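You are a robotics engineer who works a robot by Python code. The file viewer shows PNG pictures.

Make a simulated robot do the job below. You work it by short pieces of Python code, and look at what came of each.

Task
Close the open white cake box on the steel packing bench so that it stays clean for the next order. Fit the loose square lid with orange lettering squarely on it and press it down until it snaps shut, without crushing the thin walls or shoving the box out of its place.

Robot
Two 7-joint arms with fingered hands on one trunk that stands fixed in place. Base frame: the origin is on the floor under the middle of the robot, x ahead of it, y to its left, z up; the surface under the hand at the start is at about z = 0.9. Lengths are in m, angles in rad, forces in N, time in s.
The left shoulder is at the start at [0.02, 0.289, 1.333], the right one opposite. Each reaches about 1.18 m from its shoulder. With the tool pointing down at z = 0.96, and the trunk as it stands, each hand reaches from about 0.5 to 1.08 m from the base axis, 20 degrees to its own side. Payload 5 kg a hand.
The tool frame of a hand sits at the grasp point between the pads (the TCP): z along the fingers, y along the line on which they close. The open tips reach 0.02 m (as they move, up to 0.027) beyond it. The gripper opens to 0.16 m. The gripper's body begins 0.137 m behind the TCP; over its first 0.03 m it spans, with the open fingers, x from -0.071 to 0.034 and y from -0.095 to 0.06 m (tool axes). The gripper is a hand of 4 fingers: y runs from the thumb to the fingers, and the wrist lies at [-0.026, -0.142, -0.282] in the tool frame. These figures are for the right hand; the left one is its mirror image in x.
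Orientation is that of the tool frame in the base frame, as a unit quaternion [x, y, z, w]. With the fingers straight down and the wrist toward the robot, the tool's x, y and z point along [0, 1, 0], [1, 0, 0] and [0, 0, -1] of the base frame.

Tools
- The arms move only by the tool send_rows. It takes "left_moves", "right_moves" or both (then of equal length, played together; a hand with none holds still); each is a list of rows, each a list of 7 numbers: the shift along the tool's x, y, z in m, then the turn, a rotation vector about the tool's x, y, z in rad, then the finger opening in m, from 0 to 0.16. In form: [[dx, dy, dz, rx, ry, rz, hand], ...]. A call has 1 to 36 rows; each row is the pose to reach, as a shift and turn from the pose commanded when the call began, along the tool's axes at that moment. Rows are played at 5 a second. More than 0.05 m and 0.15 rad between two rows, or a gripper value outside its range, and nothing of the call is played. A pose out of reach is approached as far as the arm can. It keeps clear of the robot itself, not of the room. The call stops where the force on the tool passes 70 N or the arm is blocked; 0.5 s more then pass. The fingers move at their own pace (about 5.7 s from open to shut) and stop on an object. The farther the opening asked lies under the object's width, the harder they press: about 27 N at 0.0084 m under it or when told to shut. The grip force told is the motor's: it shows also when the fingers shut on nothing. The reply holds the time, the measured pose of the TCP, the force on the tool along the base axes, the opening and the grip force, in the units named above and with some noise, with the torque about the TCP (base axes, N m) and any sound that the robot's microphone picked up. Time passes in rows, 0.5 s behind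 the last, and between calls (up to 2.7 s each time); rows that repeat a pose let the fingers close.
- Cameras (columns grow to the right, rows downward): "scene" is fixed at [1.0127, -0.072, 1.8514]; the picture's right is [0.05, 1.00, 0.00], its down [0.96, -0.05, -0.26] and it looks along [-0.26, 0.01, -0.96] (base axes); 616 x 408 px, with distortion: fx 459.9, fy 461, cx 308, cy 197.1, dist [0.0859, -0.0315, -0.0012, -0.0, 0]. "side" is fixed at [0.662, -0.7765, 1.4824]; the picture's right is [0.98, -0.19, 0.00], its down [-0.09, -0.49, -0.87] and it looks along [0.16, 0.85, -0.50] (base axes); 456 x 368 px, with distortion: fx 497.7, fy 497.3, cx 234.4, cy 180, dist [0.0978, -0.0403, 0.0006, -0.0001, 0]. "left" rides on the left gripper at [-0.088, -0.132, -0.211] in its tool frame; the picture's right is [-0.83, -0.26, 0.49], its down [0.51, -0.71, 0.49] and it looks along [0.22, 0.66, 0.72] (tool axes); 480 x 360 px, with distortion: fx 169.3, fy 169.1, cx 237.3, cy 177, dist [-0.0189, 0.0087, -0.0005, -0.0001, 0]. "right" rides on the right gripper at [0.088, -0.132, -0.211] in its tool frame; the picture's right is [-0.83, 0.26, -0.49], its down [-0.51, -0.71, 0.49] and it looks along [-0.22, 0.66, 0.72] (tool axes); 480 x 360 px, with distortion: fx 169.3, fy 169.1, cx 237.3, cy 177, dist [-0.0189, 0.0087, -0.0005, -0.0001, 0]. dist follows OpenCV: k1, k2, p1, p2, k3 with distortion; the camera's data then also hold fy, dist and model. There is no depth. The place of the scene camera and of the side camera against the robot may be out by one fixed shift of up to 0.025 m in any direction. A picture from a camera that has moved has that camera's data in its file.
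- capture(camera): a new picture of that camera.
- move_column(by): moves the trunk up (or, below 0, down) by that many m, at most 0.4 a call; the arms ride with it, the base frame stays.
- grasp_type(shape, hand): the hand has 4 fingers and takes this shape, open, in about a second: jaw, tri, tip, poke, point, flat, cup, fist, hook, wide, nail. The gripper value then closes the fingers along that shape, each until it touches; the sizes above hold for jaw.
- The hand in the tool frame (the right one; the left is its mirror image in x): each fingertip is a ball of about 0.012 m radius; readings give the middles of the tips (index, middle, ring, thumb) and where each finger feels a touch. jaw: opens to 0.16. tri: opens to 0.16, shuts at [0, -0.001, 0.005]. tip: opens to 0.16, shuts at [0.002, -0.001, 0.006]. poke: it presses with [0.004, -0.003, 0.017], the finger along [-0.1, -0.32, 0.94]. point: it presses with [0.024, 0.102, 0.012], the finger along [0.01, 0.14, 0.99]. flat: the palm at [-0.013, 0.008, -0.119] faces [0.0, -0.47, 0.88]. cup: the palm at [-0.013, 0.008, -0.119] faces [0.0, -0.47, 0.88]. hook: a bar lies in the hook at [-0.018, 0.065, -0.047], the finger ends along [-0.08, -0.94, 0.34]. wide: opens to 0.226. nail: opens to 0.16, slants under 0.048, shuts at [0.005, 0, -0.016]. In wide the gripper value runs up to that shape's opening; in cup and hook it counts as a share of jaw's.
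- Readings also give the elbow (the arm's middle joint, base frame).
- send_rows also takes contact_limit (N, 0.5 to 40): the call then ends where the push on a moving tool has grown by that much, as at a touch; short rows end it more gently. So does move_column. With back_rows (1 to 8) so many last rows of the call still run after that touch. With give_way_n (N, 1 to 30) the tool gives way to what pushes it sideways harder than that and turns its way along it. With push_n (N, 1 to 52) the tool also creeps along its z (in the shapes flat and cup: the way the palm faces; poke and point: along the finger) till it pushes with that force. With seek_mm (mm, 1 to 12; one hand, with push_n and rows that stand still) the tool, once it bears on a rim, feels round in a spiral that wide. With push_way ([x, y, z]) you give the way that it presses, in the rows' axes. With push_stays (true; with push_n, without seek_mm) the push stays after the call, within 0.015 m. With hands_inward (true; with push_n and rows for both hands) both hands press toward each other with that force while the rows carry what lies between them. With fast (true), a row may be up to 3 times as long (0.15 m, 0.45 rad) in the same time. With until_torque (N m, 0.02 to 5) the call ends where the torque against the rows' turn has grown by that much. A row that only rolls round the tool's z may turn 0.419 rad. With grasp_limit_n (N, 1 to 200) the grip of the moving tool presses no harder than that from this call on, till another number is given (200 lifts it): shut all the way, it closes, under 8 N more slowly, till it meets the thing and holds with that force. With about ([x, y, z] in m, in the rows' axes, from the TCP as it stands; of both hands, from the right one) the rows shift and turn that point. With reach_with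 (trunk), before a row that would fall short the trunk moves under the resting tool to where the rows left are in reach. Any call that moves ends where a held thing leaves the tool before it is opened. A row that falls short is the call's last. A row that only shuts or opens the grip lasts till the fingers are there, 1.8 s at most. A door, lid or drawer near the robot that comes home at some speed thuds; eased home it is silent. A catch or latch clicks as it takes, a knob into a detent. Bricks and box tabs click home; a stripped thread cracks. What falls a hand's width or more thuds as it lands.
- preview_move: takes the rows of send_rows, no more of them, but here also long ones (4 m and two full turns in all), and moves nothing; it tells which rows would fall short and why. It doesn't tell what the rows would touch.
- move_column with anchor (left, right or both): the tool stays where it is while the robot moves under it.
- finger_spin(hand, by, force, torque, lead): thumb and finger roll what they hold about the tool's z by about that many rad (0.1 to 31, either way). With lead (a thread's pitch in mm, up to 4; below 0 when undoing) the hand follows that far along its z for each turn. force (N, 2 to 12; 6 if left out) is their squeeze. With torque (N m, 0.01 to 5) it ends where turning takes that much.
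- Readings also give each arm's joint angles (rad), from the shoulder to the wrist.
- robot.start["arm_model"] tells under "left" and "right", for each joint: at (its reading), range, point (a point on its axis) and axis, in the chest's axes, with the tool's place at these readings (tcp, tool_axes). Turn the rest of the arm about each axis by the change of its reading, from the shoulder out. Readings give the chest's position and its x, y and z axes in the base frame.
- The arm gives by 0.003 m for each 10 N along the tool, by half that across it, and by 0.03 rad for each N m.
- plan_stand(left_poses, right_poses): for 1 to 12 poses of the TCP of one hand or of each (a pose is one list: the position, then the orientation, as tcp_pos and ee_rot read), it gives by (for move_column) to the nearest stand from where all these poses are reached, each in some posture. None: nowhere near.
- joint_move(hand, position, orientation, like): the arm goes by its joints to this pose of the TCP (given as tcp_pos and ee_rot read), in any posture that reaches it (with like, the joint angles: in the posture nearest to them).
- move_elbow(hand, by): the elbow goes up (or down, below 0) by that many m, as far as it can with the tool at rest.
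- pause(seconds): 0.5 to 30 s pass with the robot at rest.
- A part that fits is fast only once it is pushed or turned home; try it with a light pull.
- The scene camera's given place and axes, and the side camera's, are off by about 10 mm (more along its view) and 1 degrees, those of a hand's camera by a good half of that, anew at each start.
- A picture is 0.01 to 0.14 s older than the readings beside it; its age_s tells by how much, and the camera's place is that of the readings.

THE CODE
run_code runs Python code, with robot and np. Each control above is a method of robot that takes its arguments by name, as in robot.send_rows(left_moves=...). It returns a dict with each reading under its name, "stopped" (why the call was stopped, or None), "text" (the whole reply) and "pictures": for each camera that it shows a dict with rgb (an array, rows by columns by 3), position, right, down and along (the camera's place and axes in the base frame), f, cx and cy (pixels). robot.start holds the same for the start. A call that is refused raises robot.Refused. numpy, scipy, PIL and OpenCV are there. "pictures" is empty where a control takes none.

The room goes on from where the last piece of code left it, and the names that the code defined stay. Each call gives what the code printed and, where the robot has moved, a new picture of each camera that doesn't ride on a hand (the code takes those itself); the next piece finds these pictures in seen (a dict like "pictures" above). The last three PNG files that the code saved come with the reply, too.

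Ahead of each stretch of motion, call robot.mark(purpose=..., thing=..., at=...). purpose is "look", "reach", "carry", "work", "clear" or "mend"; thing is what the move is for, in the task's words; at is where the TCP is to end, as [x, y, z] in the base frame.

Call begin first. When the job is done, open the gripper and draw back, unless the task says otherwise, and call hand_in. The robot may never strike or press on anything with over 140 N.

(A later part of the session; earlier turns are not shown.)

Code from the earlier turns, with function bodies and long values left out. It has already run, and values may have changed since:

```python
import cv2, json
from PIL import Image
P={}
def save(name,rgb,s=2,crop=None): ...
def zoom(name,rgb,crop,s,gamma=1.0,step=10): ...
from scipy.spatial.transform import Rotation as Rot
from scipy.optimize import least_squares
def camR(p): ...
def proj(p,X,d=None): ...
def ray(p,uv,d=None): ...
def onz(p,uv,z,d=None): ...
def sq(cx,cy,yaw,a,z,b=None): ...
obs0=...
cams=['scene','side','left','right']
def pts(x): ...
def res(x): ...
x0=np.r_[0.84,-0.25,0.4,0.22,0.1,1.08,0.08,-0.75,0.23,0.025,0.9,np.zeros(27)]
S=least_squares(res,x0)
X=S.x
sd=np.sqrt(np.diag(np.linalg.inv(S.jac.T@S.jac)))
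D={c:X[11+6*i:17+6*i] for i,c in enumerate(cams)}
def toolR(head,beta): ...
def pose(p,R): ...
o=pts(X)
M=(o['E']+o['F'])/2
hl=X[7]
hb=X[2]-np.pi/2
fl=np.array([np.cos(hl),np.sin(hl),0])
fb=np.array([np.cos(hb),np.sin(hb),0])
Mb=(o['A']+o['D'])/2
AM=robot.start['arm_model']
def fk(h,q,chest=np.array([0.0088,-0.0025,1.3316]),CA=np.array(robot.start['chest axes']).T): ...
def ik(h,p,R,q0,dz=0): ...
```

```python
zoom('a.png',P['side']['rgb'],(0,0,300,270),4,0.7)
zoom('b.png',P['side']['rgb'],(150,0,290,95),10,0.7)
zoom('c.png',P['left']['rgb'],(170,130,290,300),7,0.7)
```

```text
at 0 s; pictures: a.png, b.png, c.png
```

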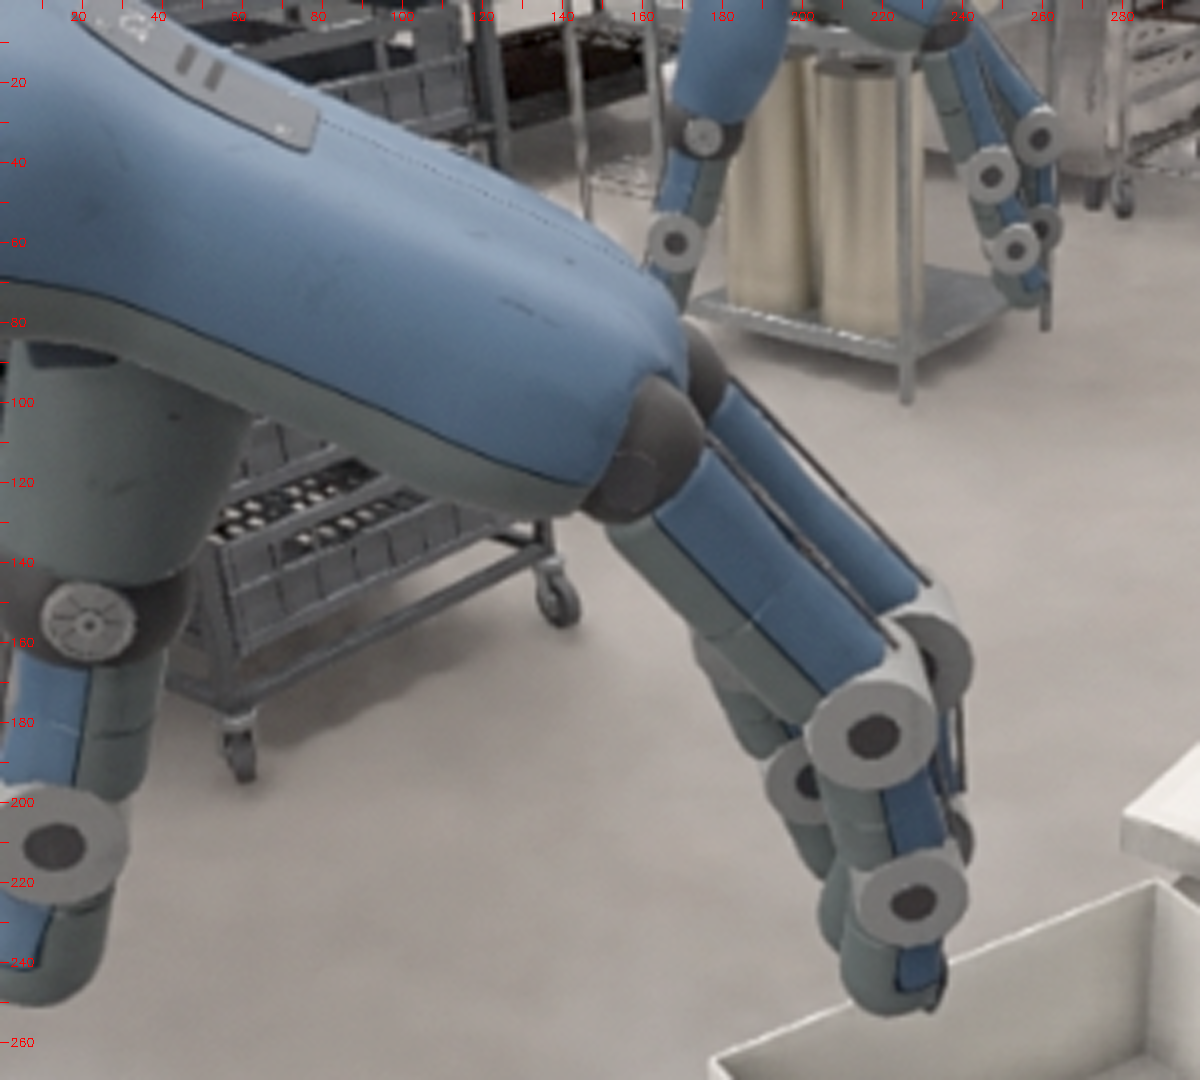

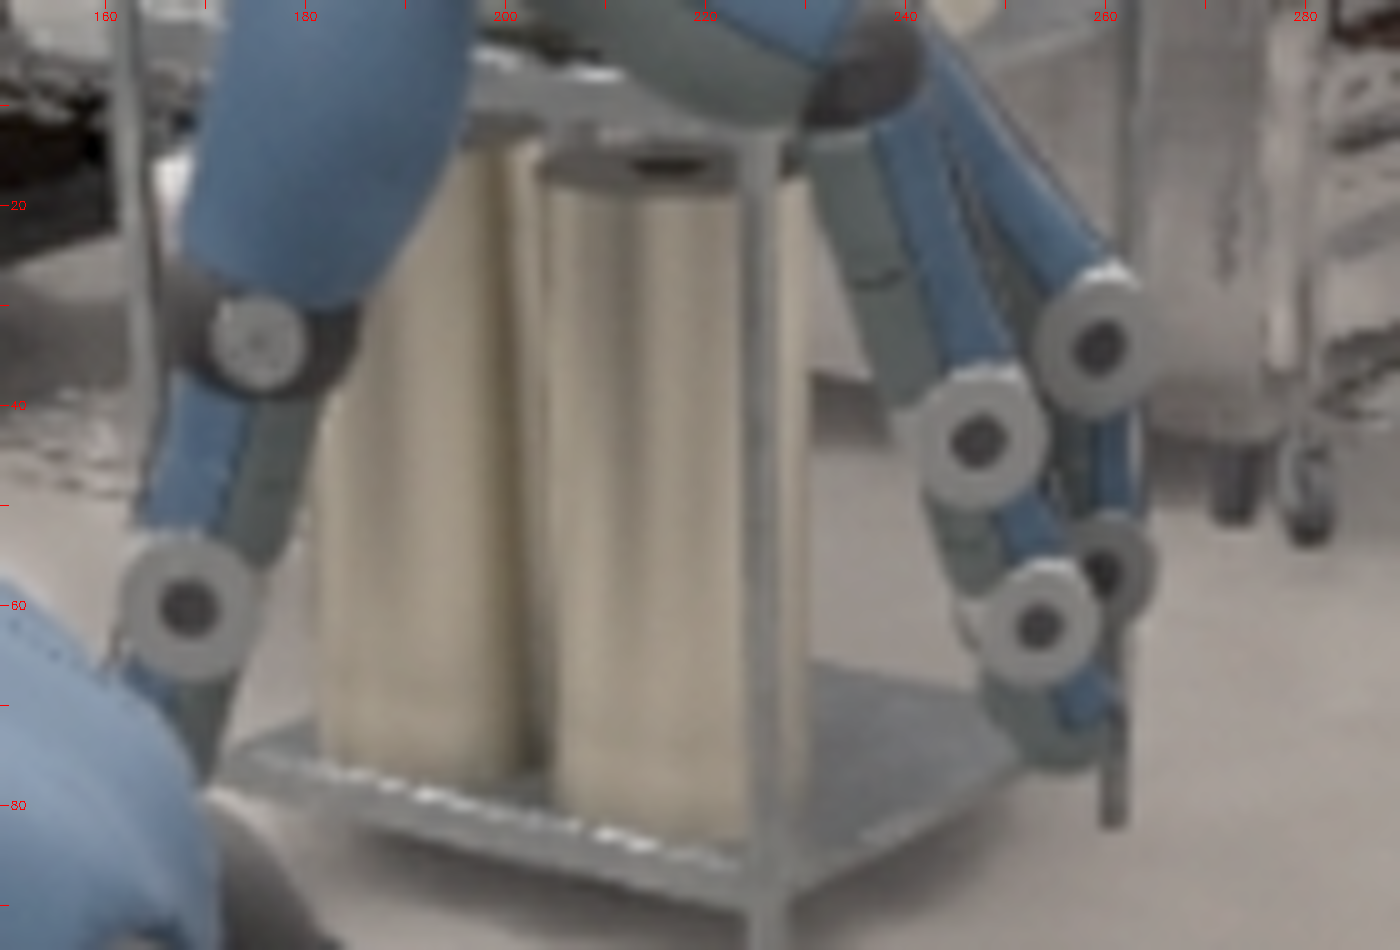

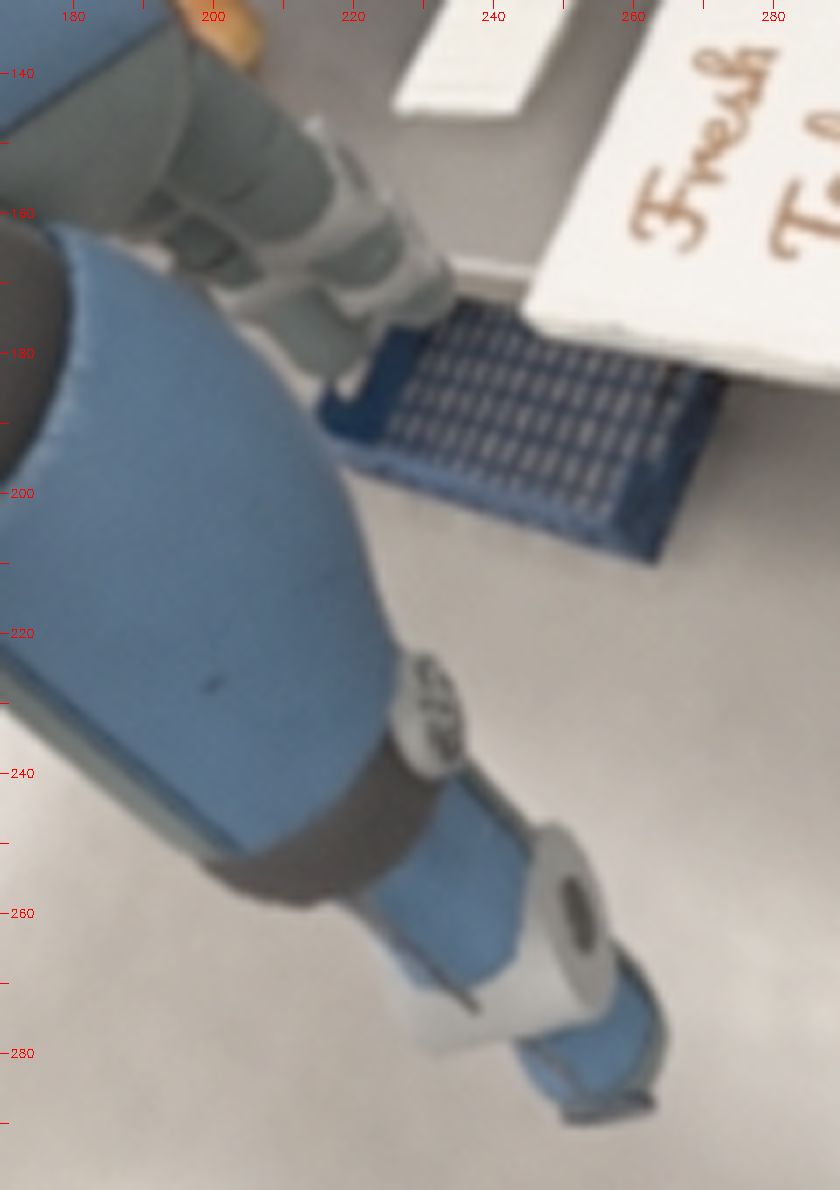

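```python
import time
flip=Rot.from_rotvec([0,0,np.pi]).as_matrix()
t=time.time()
for nm,Fm,bs in [('fingers top',np.eye(3),[0,8,15,20,25]),('thumb top',flip,[-15,0,15])]:
  for b in bs:
    be=np.radians(b)
    L=[pose(M-[0,0,.012]-0.06*fl,toolR(hl,be)@Fm),pose(M-[0,0,.012]+0.0*fl,toolR(hl,be)@Fm),pose(M+[0,0,.11],toolR(hl,be)@Fm),pose(Mb+[0,0,.05],toolR(hb,be)@Fm),pose(Mb-[0,0,.01],toolR(hb,be)@Fm),pose(Mb-0.06*fb,toolR(hb,be)@Fm)]
    print(nm,b,[robot.plan_stand(left_poses=[l])['by'] for l in L],round(time.time()-t))
def cur(r,h): return np.array(r[h+'_tcp_pos']),Rot.from_quat(r[h+'_ee_rot']).as_matrix()
def row(p0,R0,p,R,g): return list(map(float,np.r_[R0.T@(p-p0),Rot.from_matrix(R0.T@R).as_rotvec(),g]))
p0,R0=cur(robot.start,'left')
for b in [0,15]:
  for tgt,hd in [(M-[0,0,.012]-0.06*fl,hl),(M-[0,0,.012],hl),(Mb,hb)]:
    print(b,robot.preview_move(left_moves=[row(p0,R0,tgt+[0,0,0.25],toolR(hd,np.radians(b)),0.1)])['text'])
```

```text
fingers top 0 [-0.3, None, -0.3, -0.3, -0.3, -0.3] 1
fingers top 8 [-0.3, -0.3, -0.3, -0.3, -0.3, -0.2] 2
fingers top 15 [-0.3, -0.3, -0.3, -0.2, -0.3, -0.2] 3
fingers top 20 [-0.3, -0.3, -0.3, -0.2, -0.3, -0.2] 4
fingers top 25 [-0.3, -0.3, -0.3, -0.2, -0.2, -0.1] 5
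thumb top -15 [-0.3, -0.3, -0.2, 0.0, 0.0, 0.0] 6
thumb top 0 [-0.2, -0.2, -0.1, 0.0, 0.0, 0.0] 7
thumb top 15 [-0.2, -0.2, 0.0, 0.0, 0.0, 0.0] 8
0 every row is in reach
left fingertips at the last pose, as now bent (base frame): [[0.943, 0.174, 1.25], [0.965, 0.195, 1.251], [0.982, 0.22, 1.252], [0.95, 0.183, 1.066]]
0 every row is in reach
left fingertips at the last pose, as now bent (base frame): [[0.986, 0.132, 1.251], [1.008, 0.152, 1.252], [1.024, 0.177, 1.252], [0.992, 0.14, 1.067]]
0 every row is in reach
left fingertips at the last pose, as now bent (base frame): [[0.767, -0.149, 1.336], [0.795, -0.139, 1.337], [0.82, -0.122, 1.338], [0.777, -0.144, 1.152]]
15 every row is in reach
left fingertips at the last pose, as now bent (base frame): [[0.96, 0.158, 1.246], [0.982, 0.178, 1.247], [0.999, 0.202, 1.249], [0.933, 0.2, 1.069]]
15 every row is in reach
left fingertips at the last pose, as now bent (base frame): [[1.002, 0.115, 1.246], [1.024, 0.135, 1.247], [1.041, 0.16, 1.249], [0.975, 0.158, 1.069]]
15 every row is in reach
left fingertips at the last pose, as now bent (base frame): [[0.776, -0.171, 1.332], [0.805, -0.161, 1.333], [0.829, -0.144, 1.335], [0.768, -0.122, 1.155]]
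at 0 s; pictures: scene, side
```

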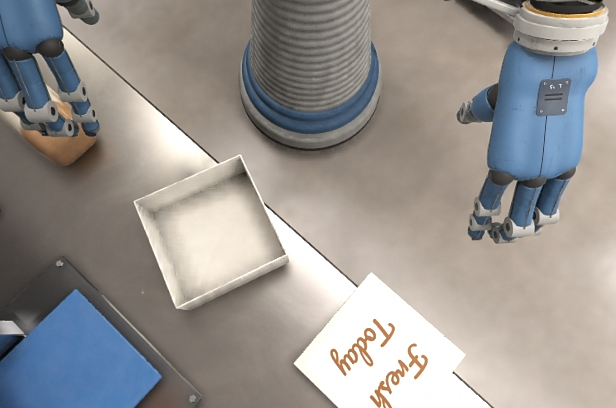

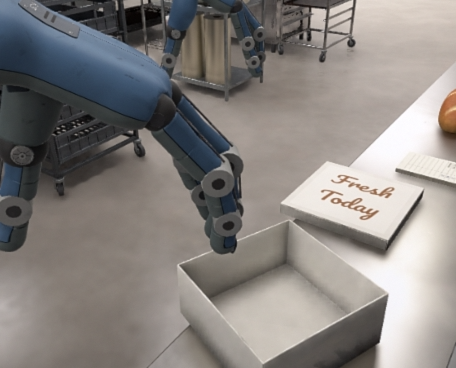

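```python
be=np.radians(15)
pre=M-[0,0,.010]-0.055*fl
for tgt,hd,b in [(pre,hl,15),(M-[0,0,.012],hl,15),(M+[0,0,.05],hl,5),(Mb,hb,5)]:
    print(robot.preview_move(left_moves=[row(p0,R0,tgt+[0,0,0.22],toolR(hd,np.radians(b)),0.1)])['text'].split('\n')[0])
LOG=[]
def snap(tag,r=None,cs=('scene','side','left','right'),n=4):
    out={}
    for c in cs:
        ims=[];ps=[]
        for i in range(n):
            rr=robot.capture(camera=c); p=rr['pictures'][c]; ims.append(np.asarray(p['rgb']).astype(np.float32)); ps.append(p)
        p=dict(p); p['rgbf']=np.mean(ims,0); p['rgb']=np.clip(p['rgbf']+0.5,0,255).astype(np.uint8)
        for k in ('position','right','down','along'): p[k]=np.mean([q[k] for q in ps],0)
        out[c]=p
    out['r']=r; out['tag']=tag; out['cap']={k:v for k,v in rr.items() if k!='pictures'}; LOG.append(out); return out
s0=snap('start',robot.start); print(s0['cap'])
robot.mark(purpose='reach',thing='square lid with orange lettering',at=[float(v) for v in M-[0,0,.010]])
r=robot.grasp_type(shape='tri',hand='left'); print(r['left_fingertips'],r['time'])
r=robot.move_column(by=-0.22,anchor='right'); print(r['text'])
s1=snap('low',r)
save('l.png',s1['left']['rgb'],2.5)
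```

```text
every row is in reach
every row is in reach
every row is in reach
every row is in reach
{'stopped': None, 'text': 'taken', 'taken': ''}
[[-0.0148, 0.0911, 0.0054], [0.0153, 0.0915, 0.0063], [0.045, -0.0107, -0.0841], [-0.0003, -0.0925, 0.002]] 0.9
time: 1.8
left_tcp_pos: [0.7872, 0.2013, 1.1652]
left_ee_rot: [0.707, 0.707, 0.001, -0.001]
left_force: [0.0, 0.3, 0.3]
left_ft_torque: [-0.01, -0.02, 0.04]
left_grip_width: 0.1576
left_grip_force: 0.2
left_shape: tri
left_fingertips: [[-0.0148, 0.0911, 0.0054], [0.0153, 0.0915, 0.0063], [0.0454, -0.0109, -0.0872], [-0.0003, -0.0925, 0.002]]
left_joint angles: [2.571, -0.131, 0.009, 1.66, 0.14, -0.26, -0.009]
left_elbow: [0.2863, 0.2338, 1.6774]
right_tcp_pos: [0.6105, -0.38, 1.2171]
right_ee_rot: [0.707, 0.707, 0.0, -0.001]
right_force: [0.3, -1.0, -0.5]
right_ft_torque: [0.01, 0.0, -0.01]
right_grip_width: 0.1598
right_grip_force: 0.0
right_shape: jaw
right_fingertips: [[0.0111, 0.0906, 0.0058], [-0.0194, 0.0923, 0.0064], [-0.0479, 0.0932, 0.0], [-0.0009, -0.0925, 0.0026]]
right_joint angles: [2.979, 0.222, -0.143, 2.103, -0.218, -0.209, -0.045]
right_elbow: [0.1236, -0.392, 1.7504]
right hand out of reach, approached as far as the arm can: row 1
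trunk travel left (down, up): [-0.326, 0.364]
chest position: [0.0087, -0.0015, 1.3235]
chest axes: [[1.0, 0.0, -0.0069], [0.0, 1.0, 0.0013], [0.0069, -0.0013, 1.0]]
at 2 s; pictures: scene, side, l.png
```

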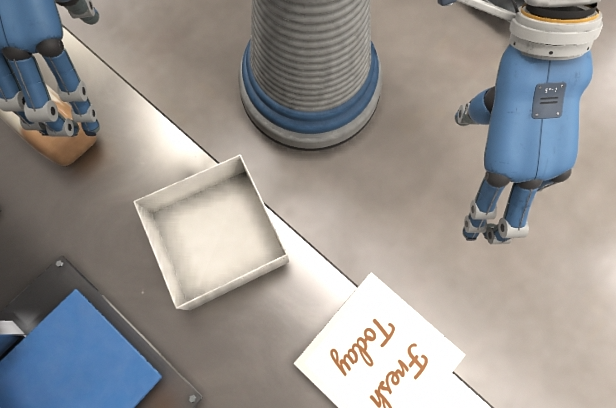

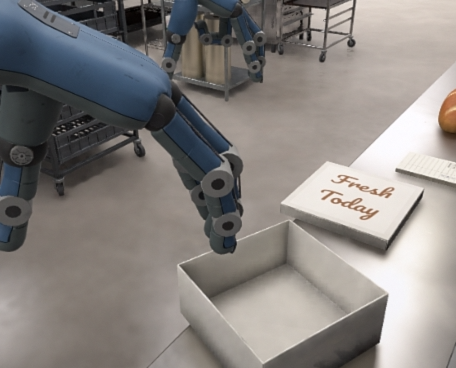

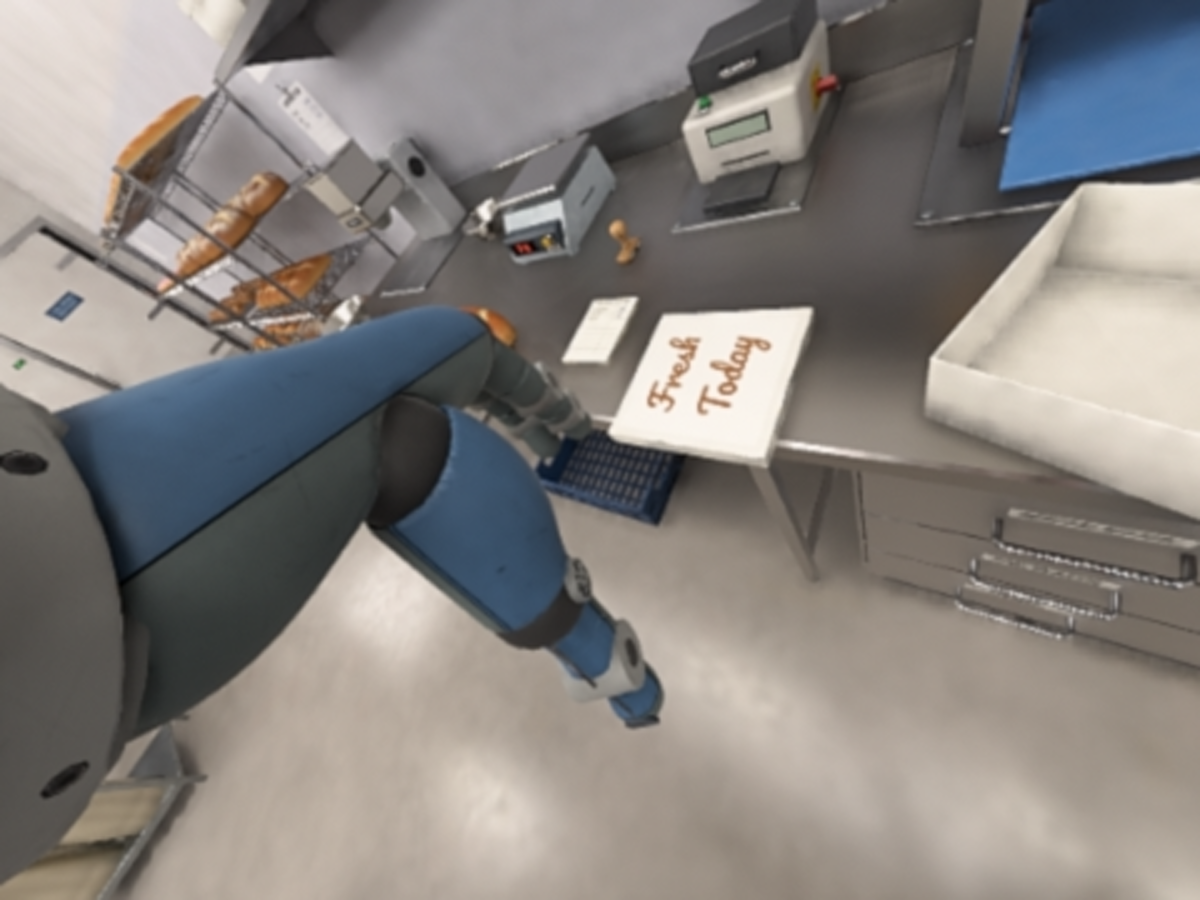

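```python
p0,R0=cur(r,'left'); ok=True
for tgt,hd,b in [(pre,hl,15),(M-[0,0,.02]+0.008*fl,hl,12),(M+[0,0,.03],hl,3),(Mb,hb,3)]:
    t=robot.preview_move(left_moves=[row(p0,R0,tgt+[0,0,0.2],toolR(hd,np.radians(b)),0.1)])['text'].split('\n')[0]; print(t); ok&=t.startswith('every')
print('bread end',[onz(P['scene'],uv,z,D['scene']) for uv,z in [((65,165),0.9),((97,140),0.9),((70,105),0.98)]])
def smooth(t): return t*t*(3-2*t)
def path(p0,R0,p1,R1,g0,g1,n,ease=True):
    rv=Rot.from_matrix(R0.T@R1).as_rotvec(); rows=[]
    for i in range(1,n+1):
        s=smooth(i/n) if ease else i/n
        rows.append(row(p0,R0,p0+(p1-p0)*s,R0@Rot.from_rotvec(rv*s).as_matrix(),g0+(g1-g0)*i/n))
    return rows
def show(r,h='left'):
    print('\n'.join(l for l in r['text'].split('\n') if not l.startswith('right_' if h=='left' else 'left_') and not l.startswith('chest a')))
if ok:
    r=robot.move_column(by=-0.2); print(r['text'])
    s2=snap('low2',r)
    save('l.png',s2['left']['rgb'],2.5); save('r.png',s2['right']['rgb'],2.5)
    p0,R0=cur(r,'left')
    rows=path(p0,R0,pre,toolR(hl,be),0.158,0.055,20)
    print(robot.preview_move(left_moves=rows)['text'])
```

```text
every row is in reach
every row is in reach
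every row is in reach
every row is in reach
bread end [array([ 0.6474, -0.5623,  0.9   ]), array([ 0.5938, -0.4998,  0.9   ]), array([ 0.5509, -0.5194,  0.98  ])]
time: 5.0
left_tcp_pos: [0.7871, 0.1996, 0.9651]
left_ee_rot: [0.707, 0.707, 0.001, -0.001]
left_force: [-0.3, -0.2, 0.0]
left_ft_torque: [-0.01, 0.04, -0.01]
left_grip_width: 0.1576
left_grip_force: 0.1
left_shape: tri
left_fingertips: [[-0.0148, 0.0911, 0.0054], [0.0153, 0.0915, 0.0063], [0.0454, -0.0109, -0.0872], [-0.0003, -0.0925, 0.002]]
left_joint angles: [2.567, -0.131, 0.007, 1.653, 0.143, -0.264, -0.012]
left_elbow: [0.291, 0.23, 1.4785]
right_tcp_pos: [0.6112, -0.3798, 1.0184]
right_ee_rot: [0.706, 0.708, 0.0, -0.001]
right_force: [-0.3, -0.3, -0.5]
right_ft_torque: [0.01, 0.03, 0.02]
right_grip_width: 0.1598
right_grip_force: 0.1
right_shape: jaw
right_fingertips: [[0.0111, 0.0906, 0.0058], [-0.0194, 0.0923, 0.0064], [-0.0479, 0.0932, 0.0], [-0.0009, -0.0925, 0.0026]]
right_joint angles: [2.978, 0.222, -0.141, 2.098, -0.213, -0.211, -0.051]
right_elbow: [0.1239, -0.392, 1.5497]
trunk travel left (down, up): [-0.126, 0.564]
chest position: [0.0073, -0.0026, 1.123]
chest axes: [[1.0, 0.0, -0.0069], [0.0, 1.0, 0.0013], [0.0069, -0.0013, 1.0]]
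every row is in reach
left fingertips at the last pose, as now bent (base frame): [[0.962, 0.153, 0.997], [0.984, 0.173, 0.997], [0.923, 0.277, 0.922], [0.938, 0.198, 0.819]]
at 5 s; pictures: scene, side, l.png, r.png
```

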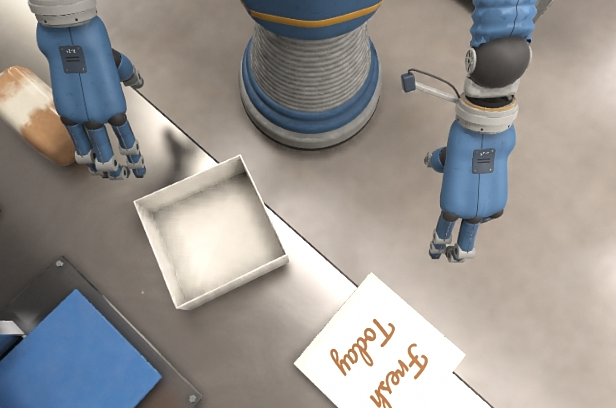

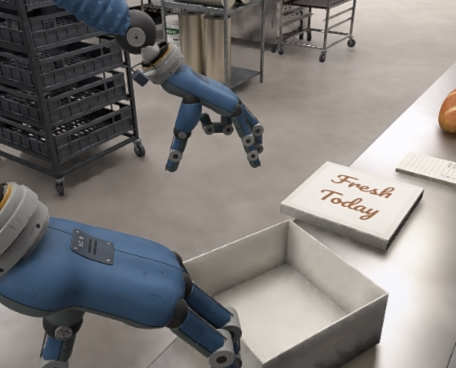

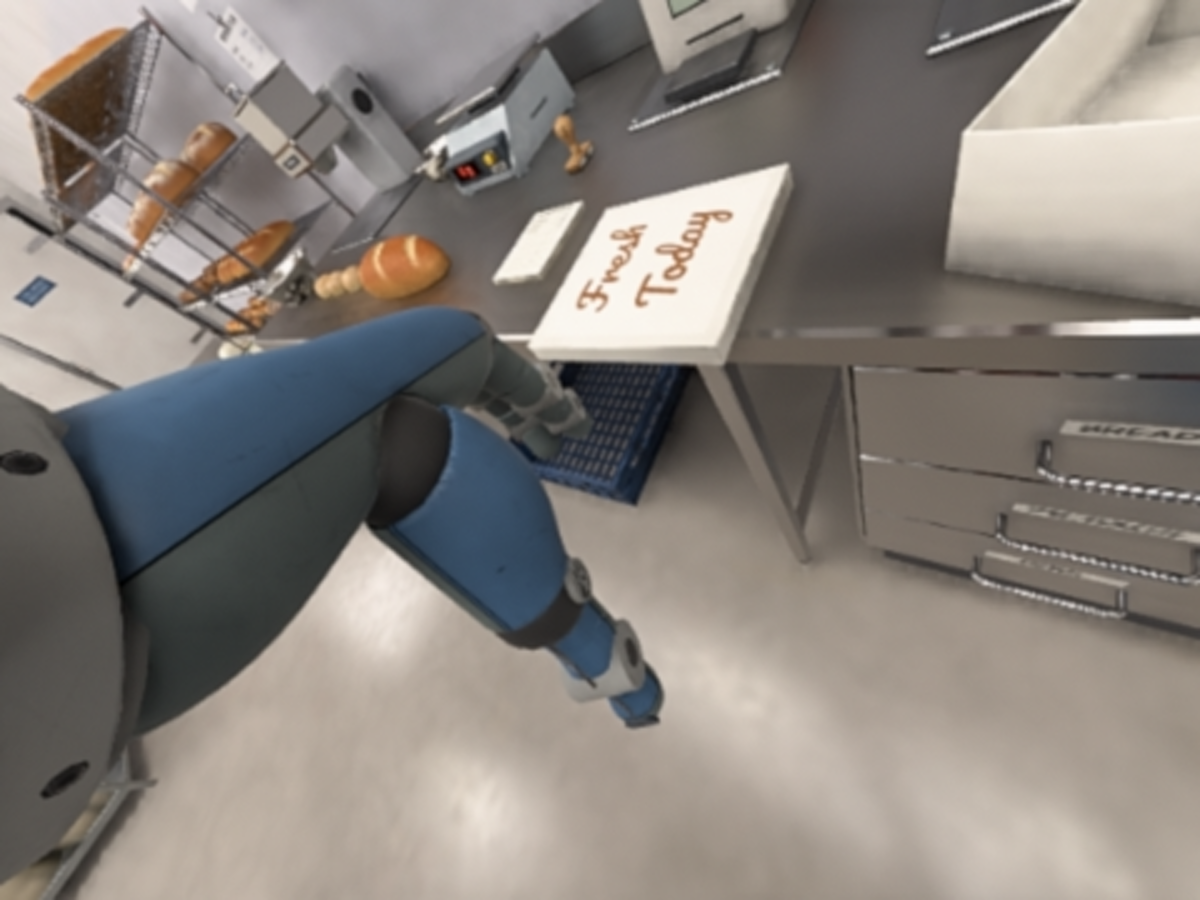

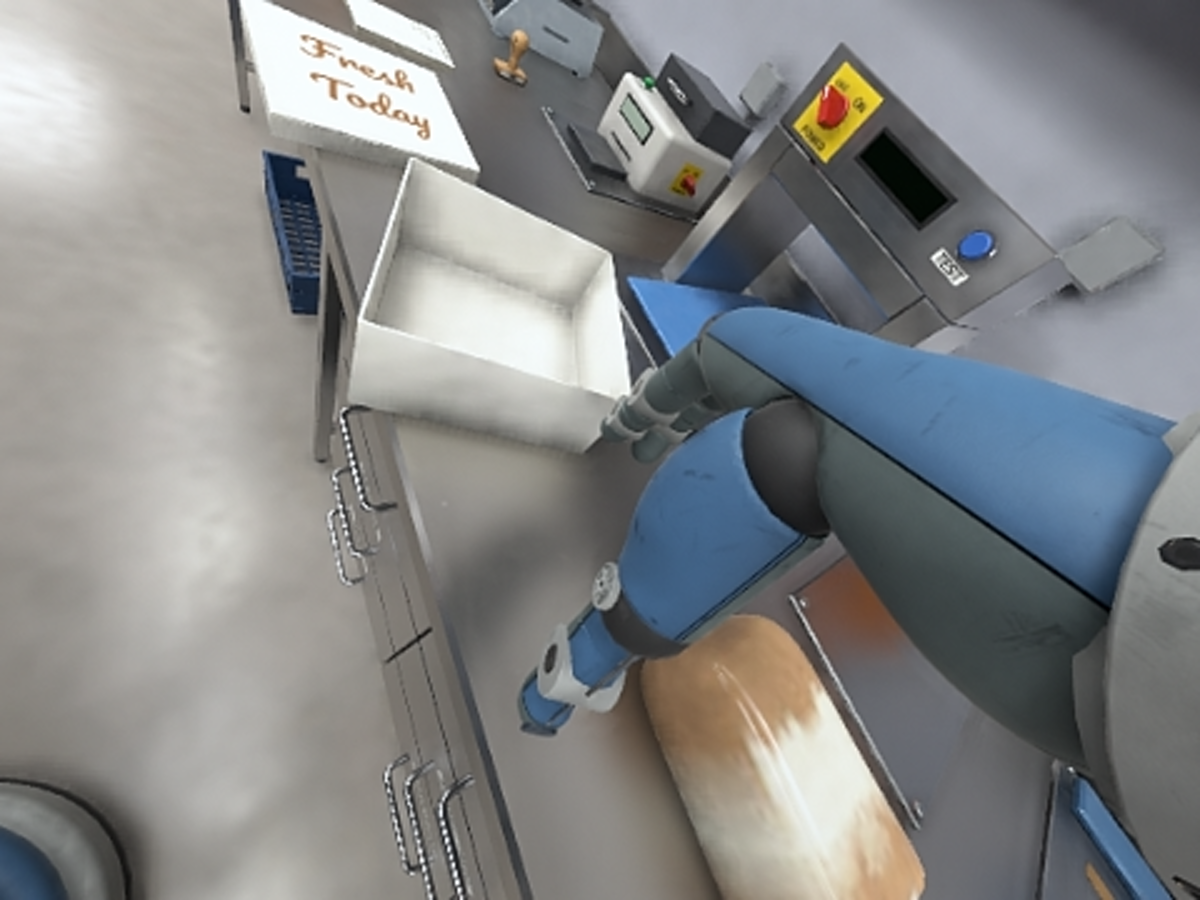

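```python
robot.mark(purpose='reach',thing='square lid with orange lettering',at=[float(v) for v in pre])
r=robot.send_rows(left_moves=rows); show(r)
s3=snap('pre',r)
zoom('l.png',s3['left']['rgb'],(120,60,480,330),4)
zoom('a.png',s3['side']['rgb'],(200,80,456,270),6)
zoom('b.png',s3['scene']['rgb'],(280,180,560,408),5)
```

```text
time: 10.5
left_tcp_pos: [0.9546, 0.1839, 0.9104]
left_ee_rot: [0.734, 0.302, 0.23, 0.563]
left_force: [0.5, 0.1, 0.0]
left_ft_torque: [0.07, 0.03, 0.0]
left_grip_width: 0.0545
left_grip_force: 0.1
left_shape: tri
left_fingertips: [[-0.0164, 0.0402, 0.0061], [0.015, 0.04, 0.0062], [0.0454, -0.0109, -0.0872], [0.0006, -0.041, 0.0054]]
left_joint angles: [1.529, 0.546, 0.84, 0.998, -1.625, 1.117, 0.417]
left_elbow: [0.4127, 0.501, 1.085]
left joints allow a turn about the tool's z of: [0.873, -4.363]
trunk travel left (down, up): [-0.126, 0.564]
chest position: [0.008, -0.0003, 1.1243]
at 10 s; pictures: scene, side, l.png, a.png, b.png
```

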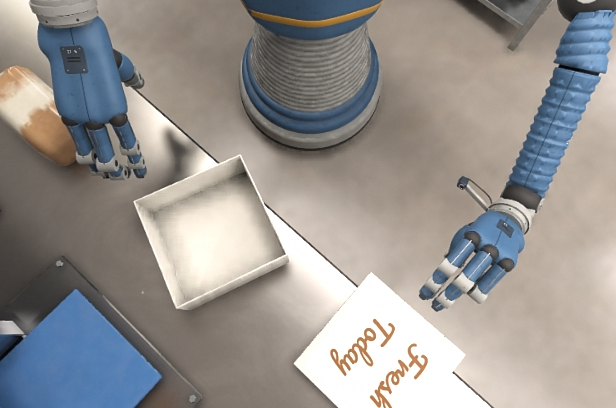

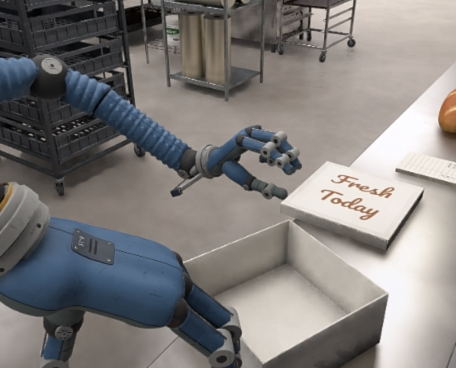

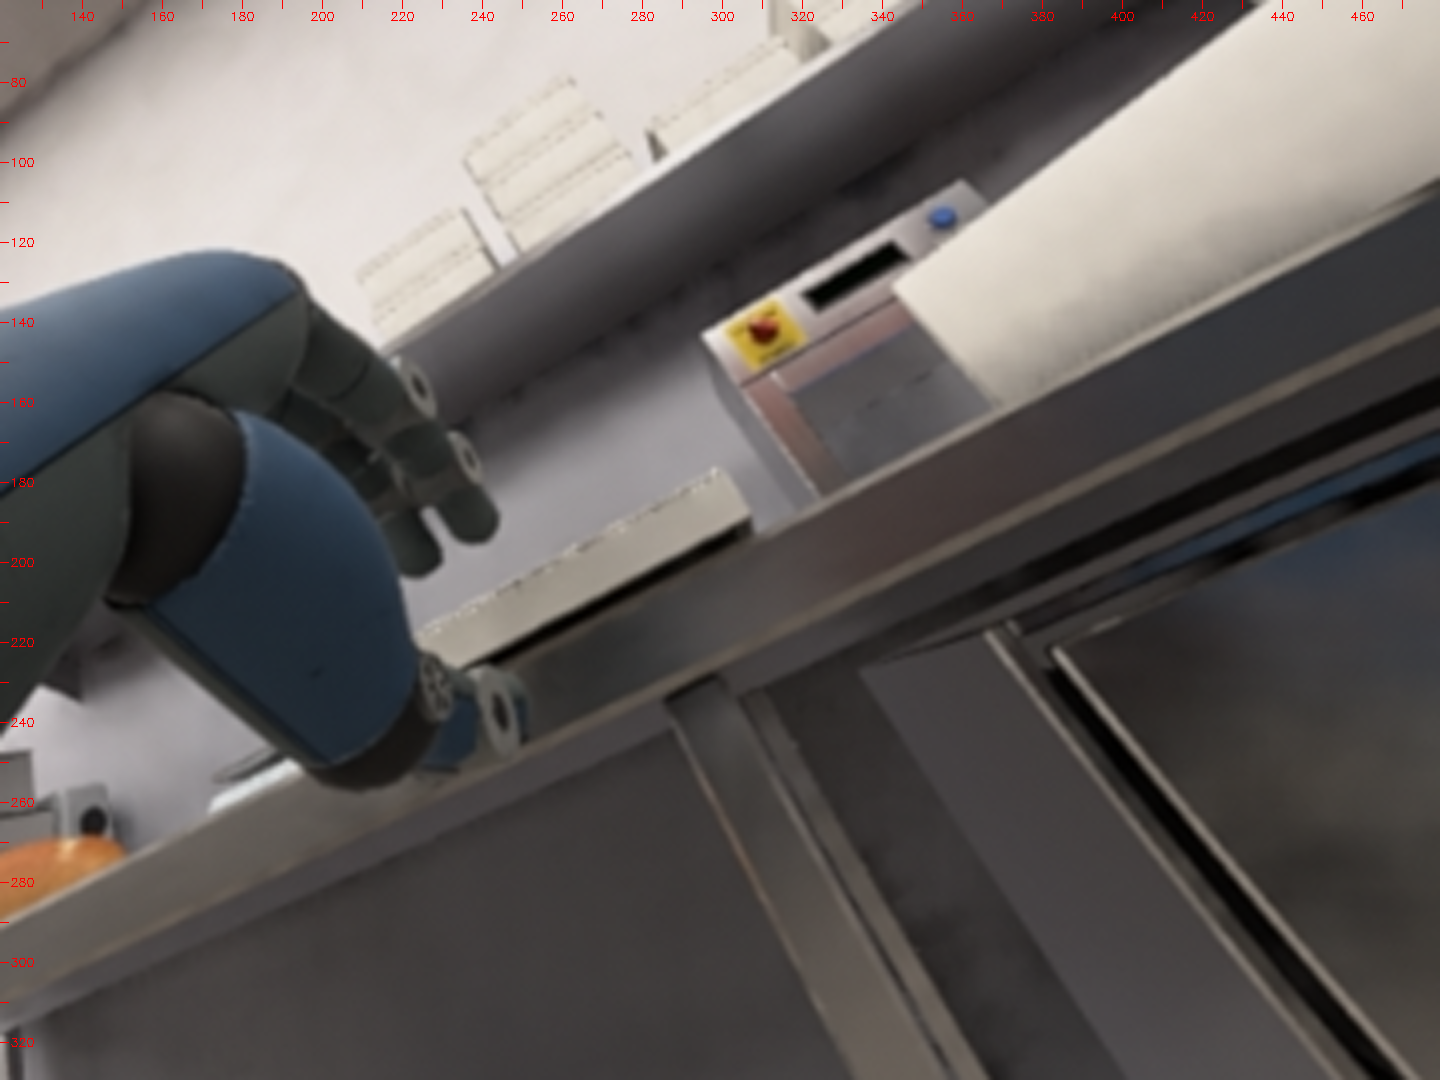

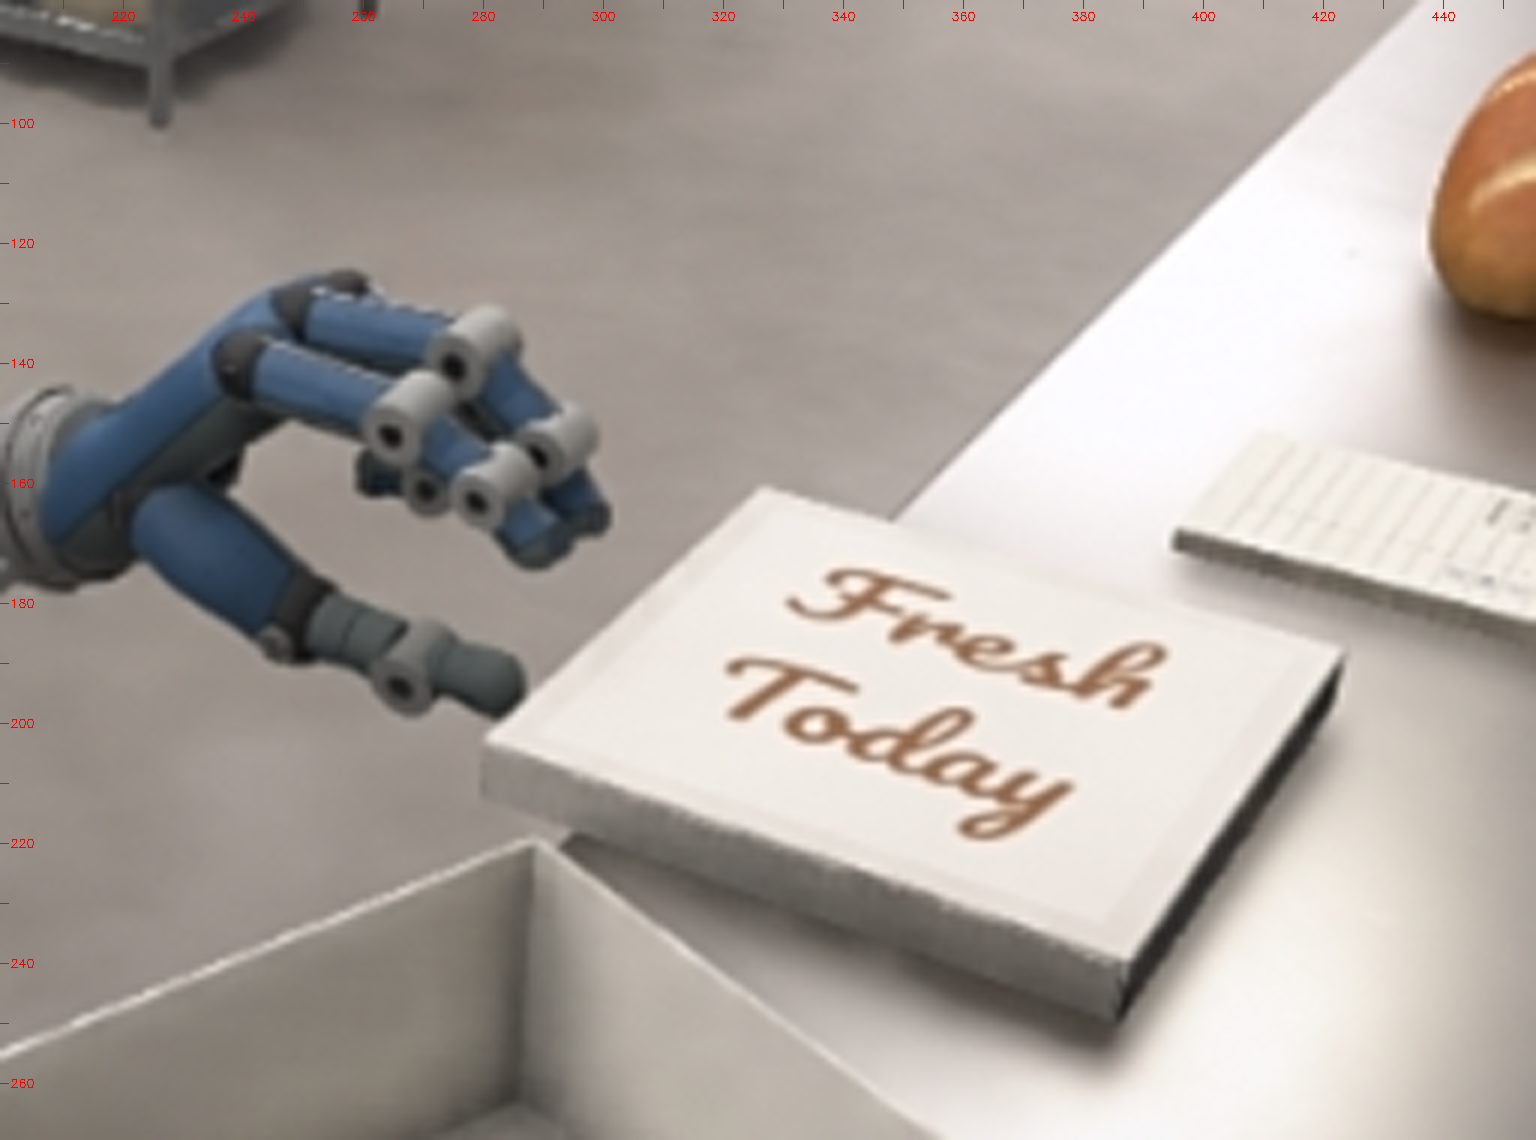

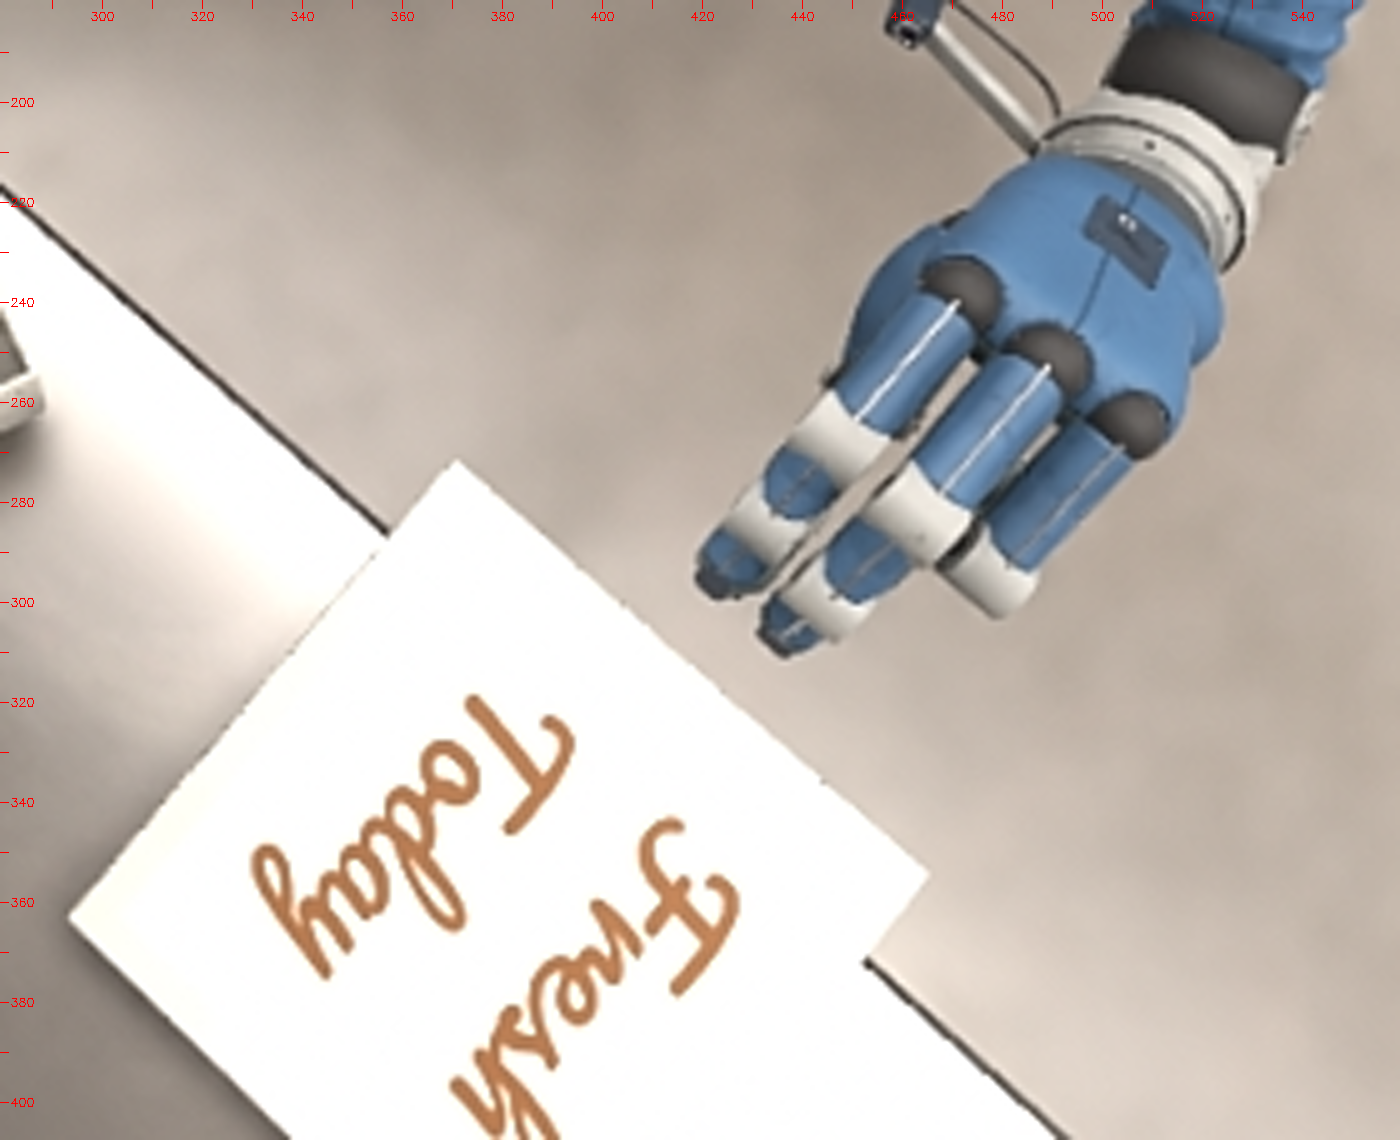

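```python
def tips(r,h='left'):
    p,R=cur(r,h); return p+np.array(r[h+'_fingertips'])@R.T
def sil(p,c,rad,d):
    v=c-np.array(p['position']); v/=np.linalg.norm(v); a=np.cross(v,[0.3,0.2,1]); a/=np.linalg.norm(a); b=np.cross(v,a)
    th=np.linspace(0,2*np.pi,25)[:-1]; return proj(p,c+rad*(np.outer(np.cos(th),a)+np.outer(np.sin(th),b)),d)
def ov(s,c,crop,sc,balls=(),lines=(),gamma=1.0,name=None):
    im=zoom('/tmp/_t.jpg',s[c]['rgb'],crop,sc,gamma).copy()
    T=lambda uv:((uv-[crop[0],crop[1]]+0.5)*sc)
    for b in balls:
        for q in T(sil(s[c],b,0.012,D[c])): cv2.circle(im,(int(q[0]),int(q[1])),1,(0,255,0),-1)
    for a,b in lines:
        for q in T(proj(s[c],np.linspace(a,b,max(4,int(np.linalg.norm(a-b)/0.006))),D[c])):
            if np.all(np.abs(q)<1e4): cv2.circle(im,(int(q[0]),int(q[1])),1,(255,0,0),-1)
    if name: Image.fromarray(im).save(name)
    return im
def edges(o,ns):
    L=[]
    for i in range(4):
        a,b=ns[i],ns[(i+1)%4]; L+=[(o[a],o[b]),(o[a+'b'],o[b+'b']),(o[a],o[a+'b'])]
    return L
LL=edges(o,'ABCD')+edges(o,'FEHG')
T3=tips(s3['r']); T2=tips(s2['r']); TR=tips(s2['r'],'right')
a=np.hstack([ov(s3,'side',(260,150,320,210),10,T3,LL),ov(s3,'scene',(395,270,455,330),10,T3,LL)])
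b=np.hstack([ov(s3,'left',(205,170,325,270),6,T3,LL),ov(s2,'scene',(415,215,475,290),8,T2,LL)])
Image.fromarray(np.vstack([a,b])).save('a.png')
ov(s2,'left',(190,30,410,190),6,T2,LL,name='b.png')
ov(s2,'right',(90,0,280,200),6,TR,LL,name='c.png');
```

```text
at 10 s; pictures: a.png, b.png, c.png
```

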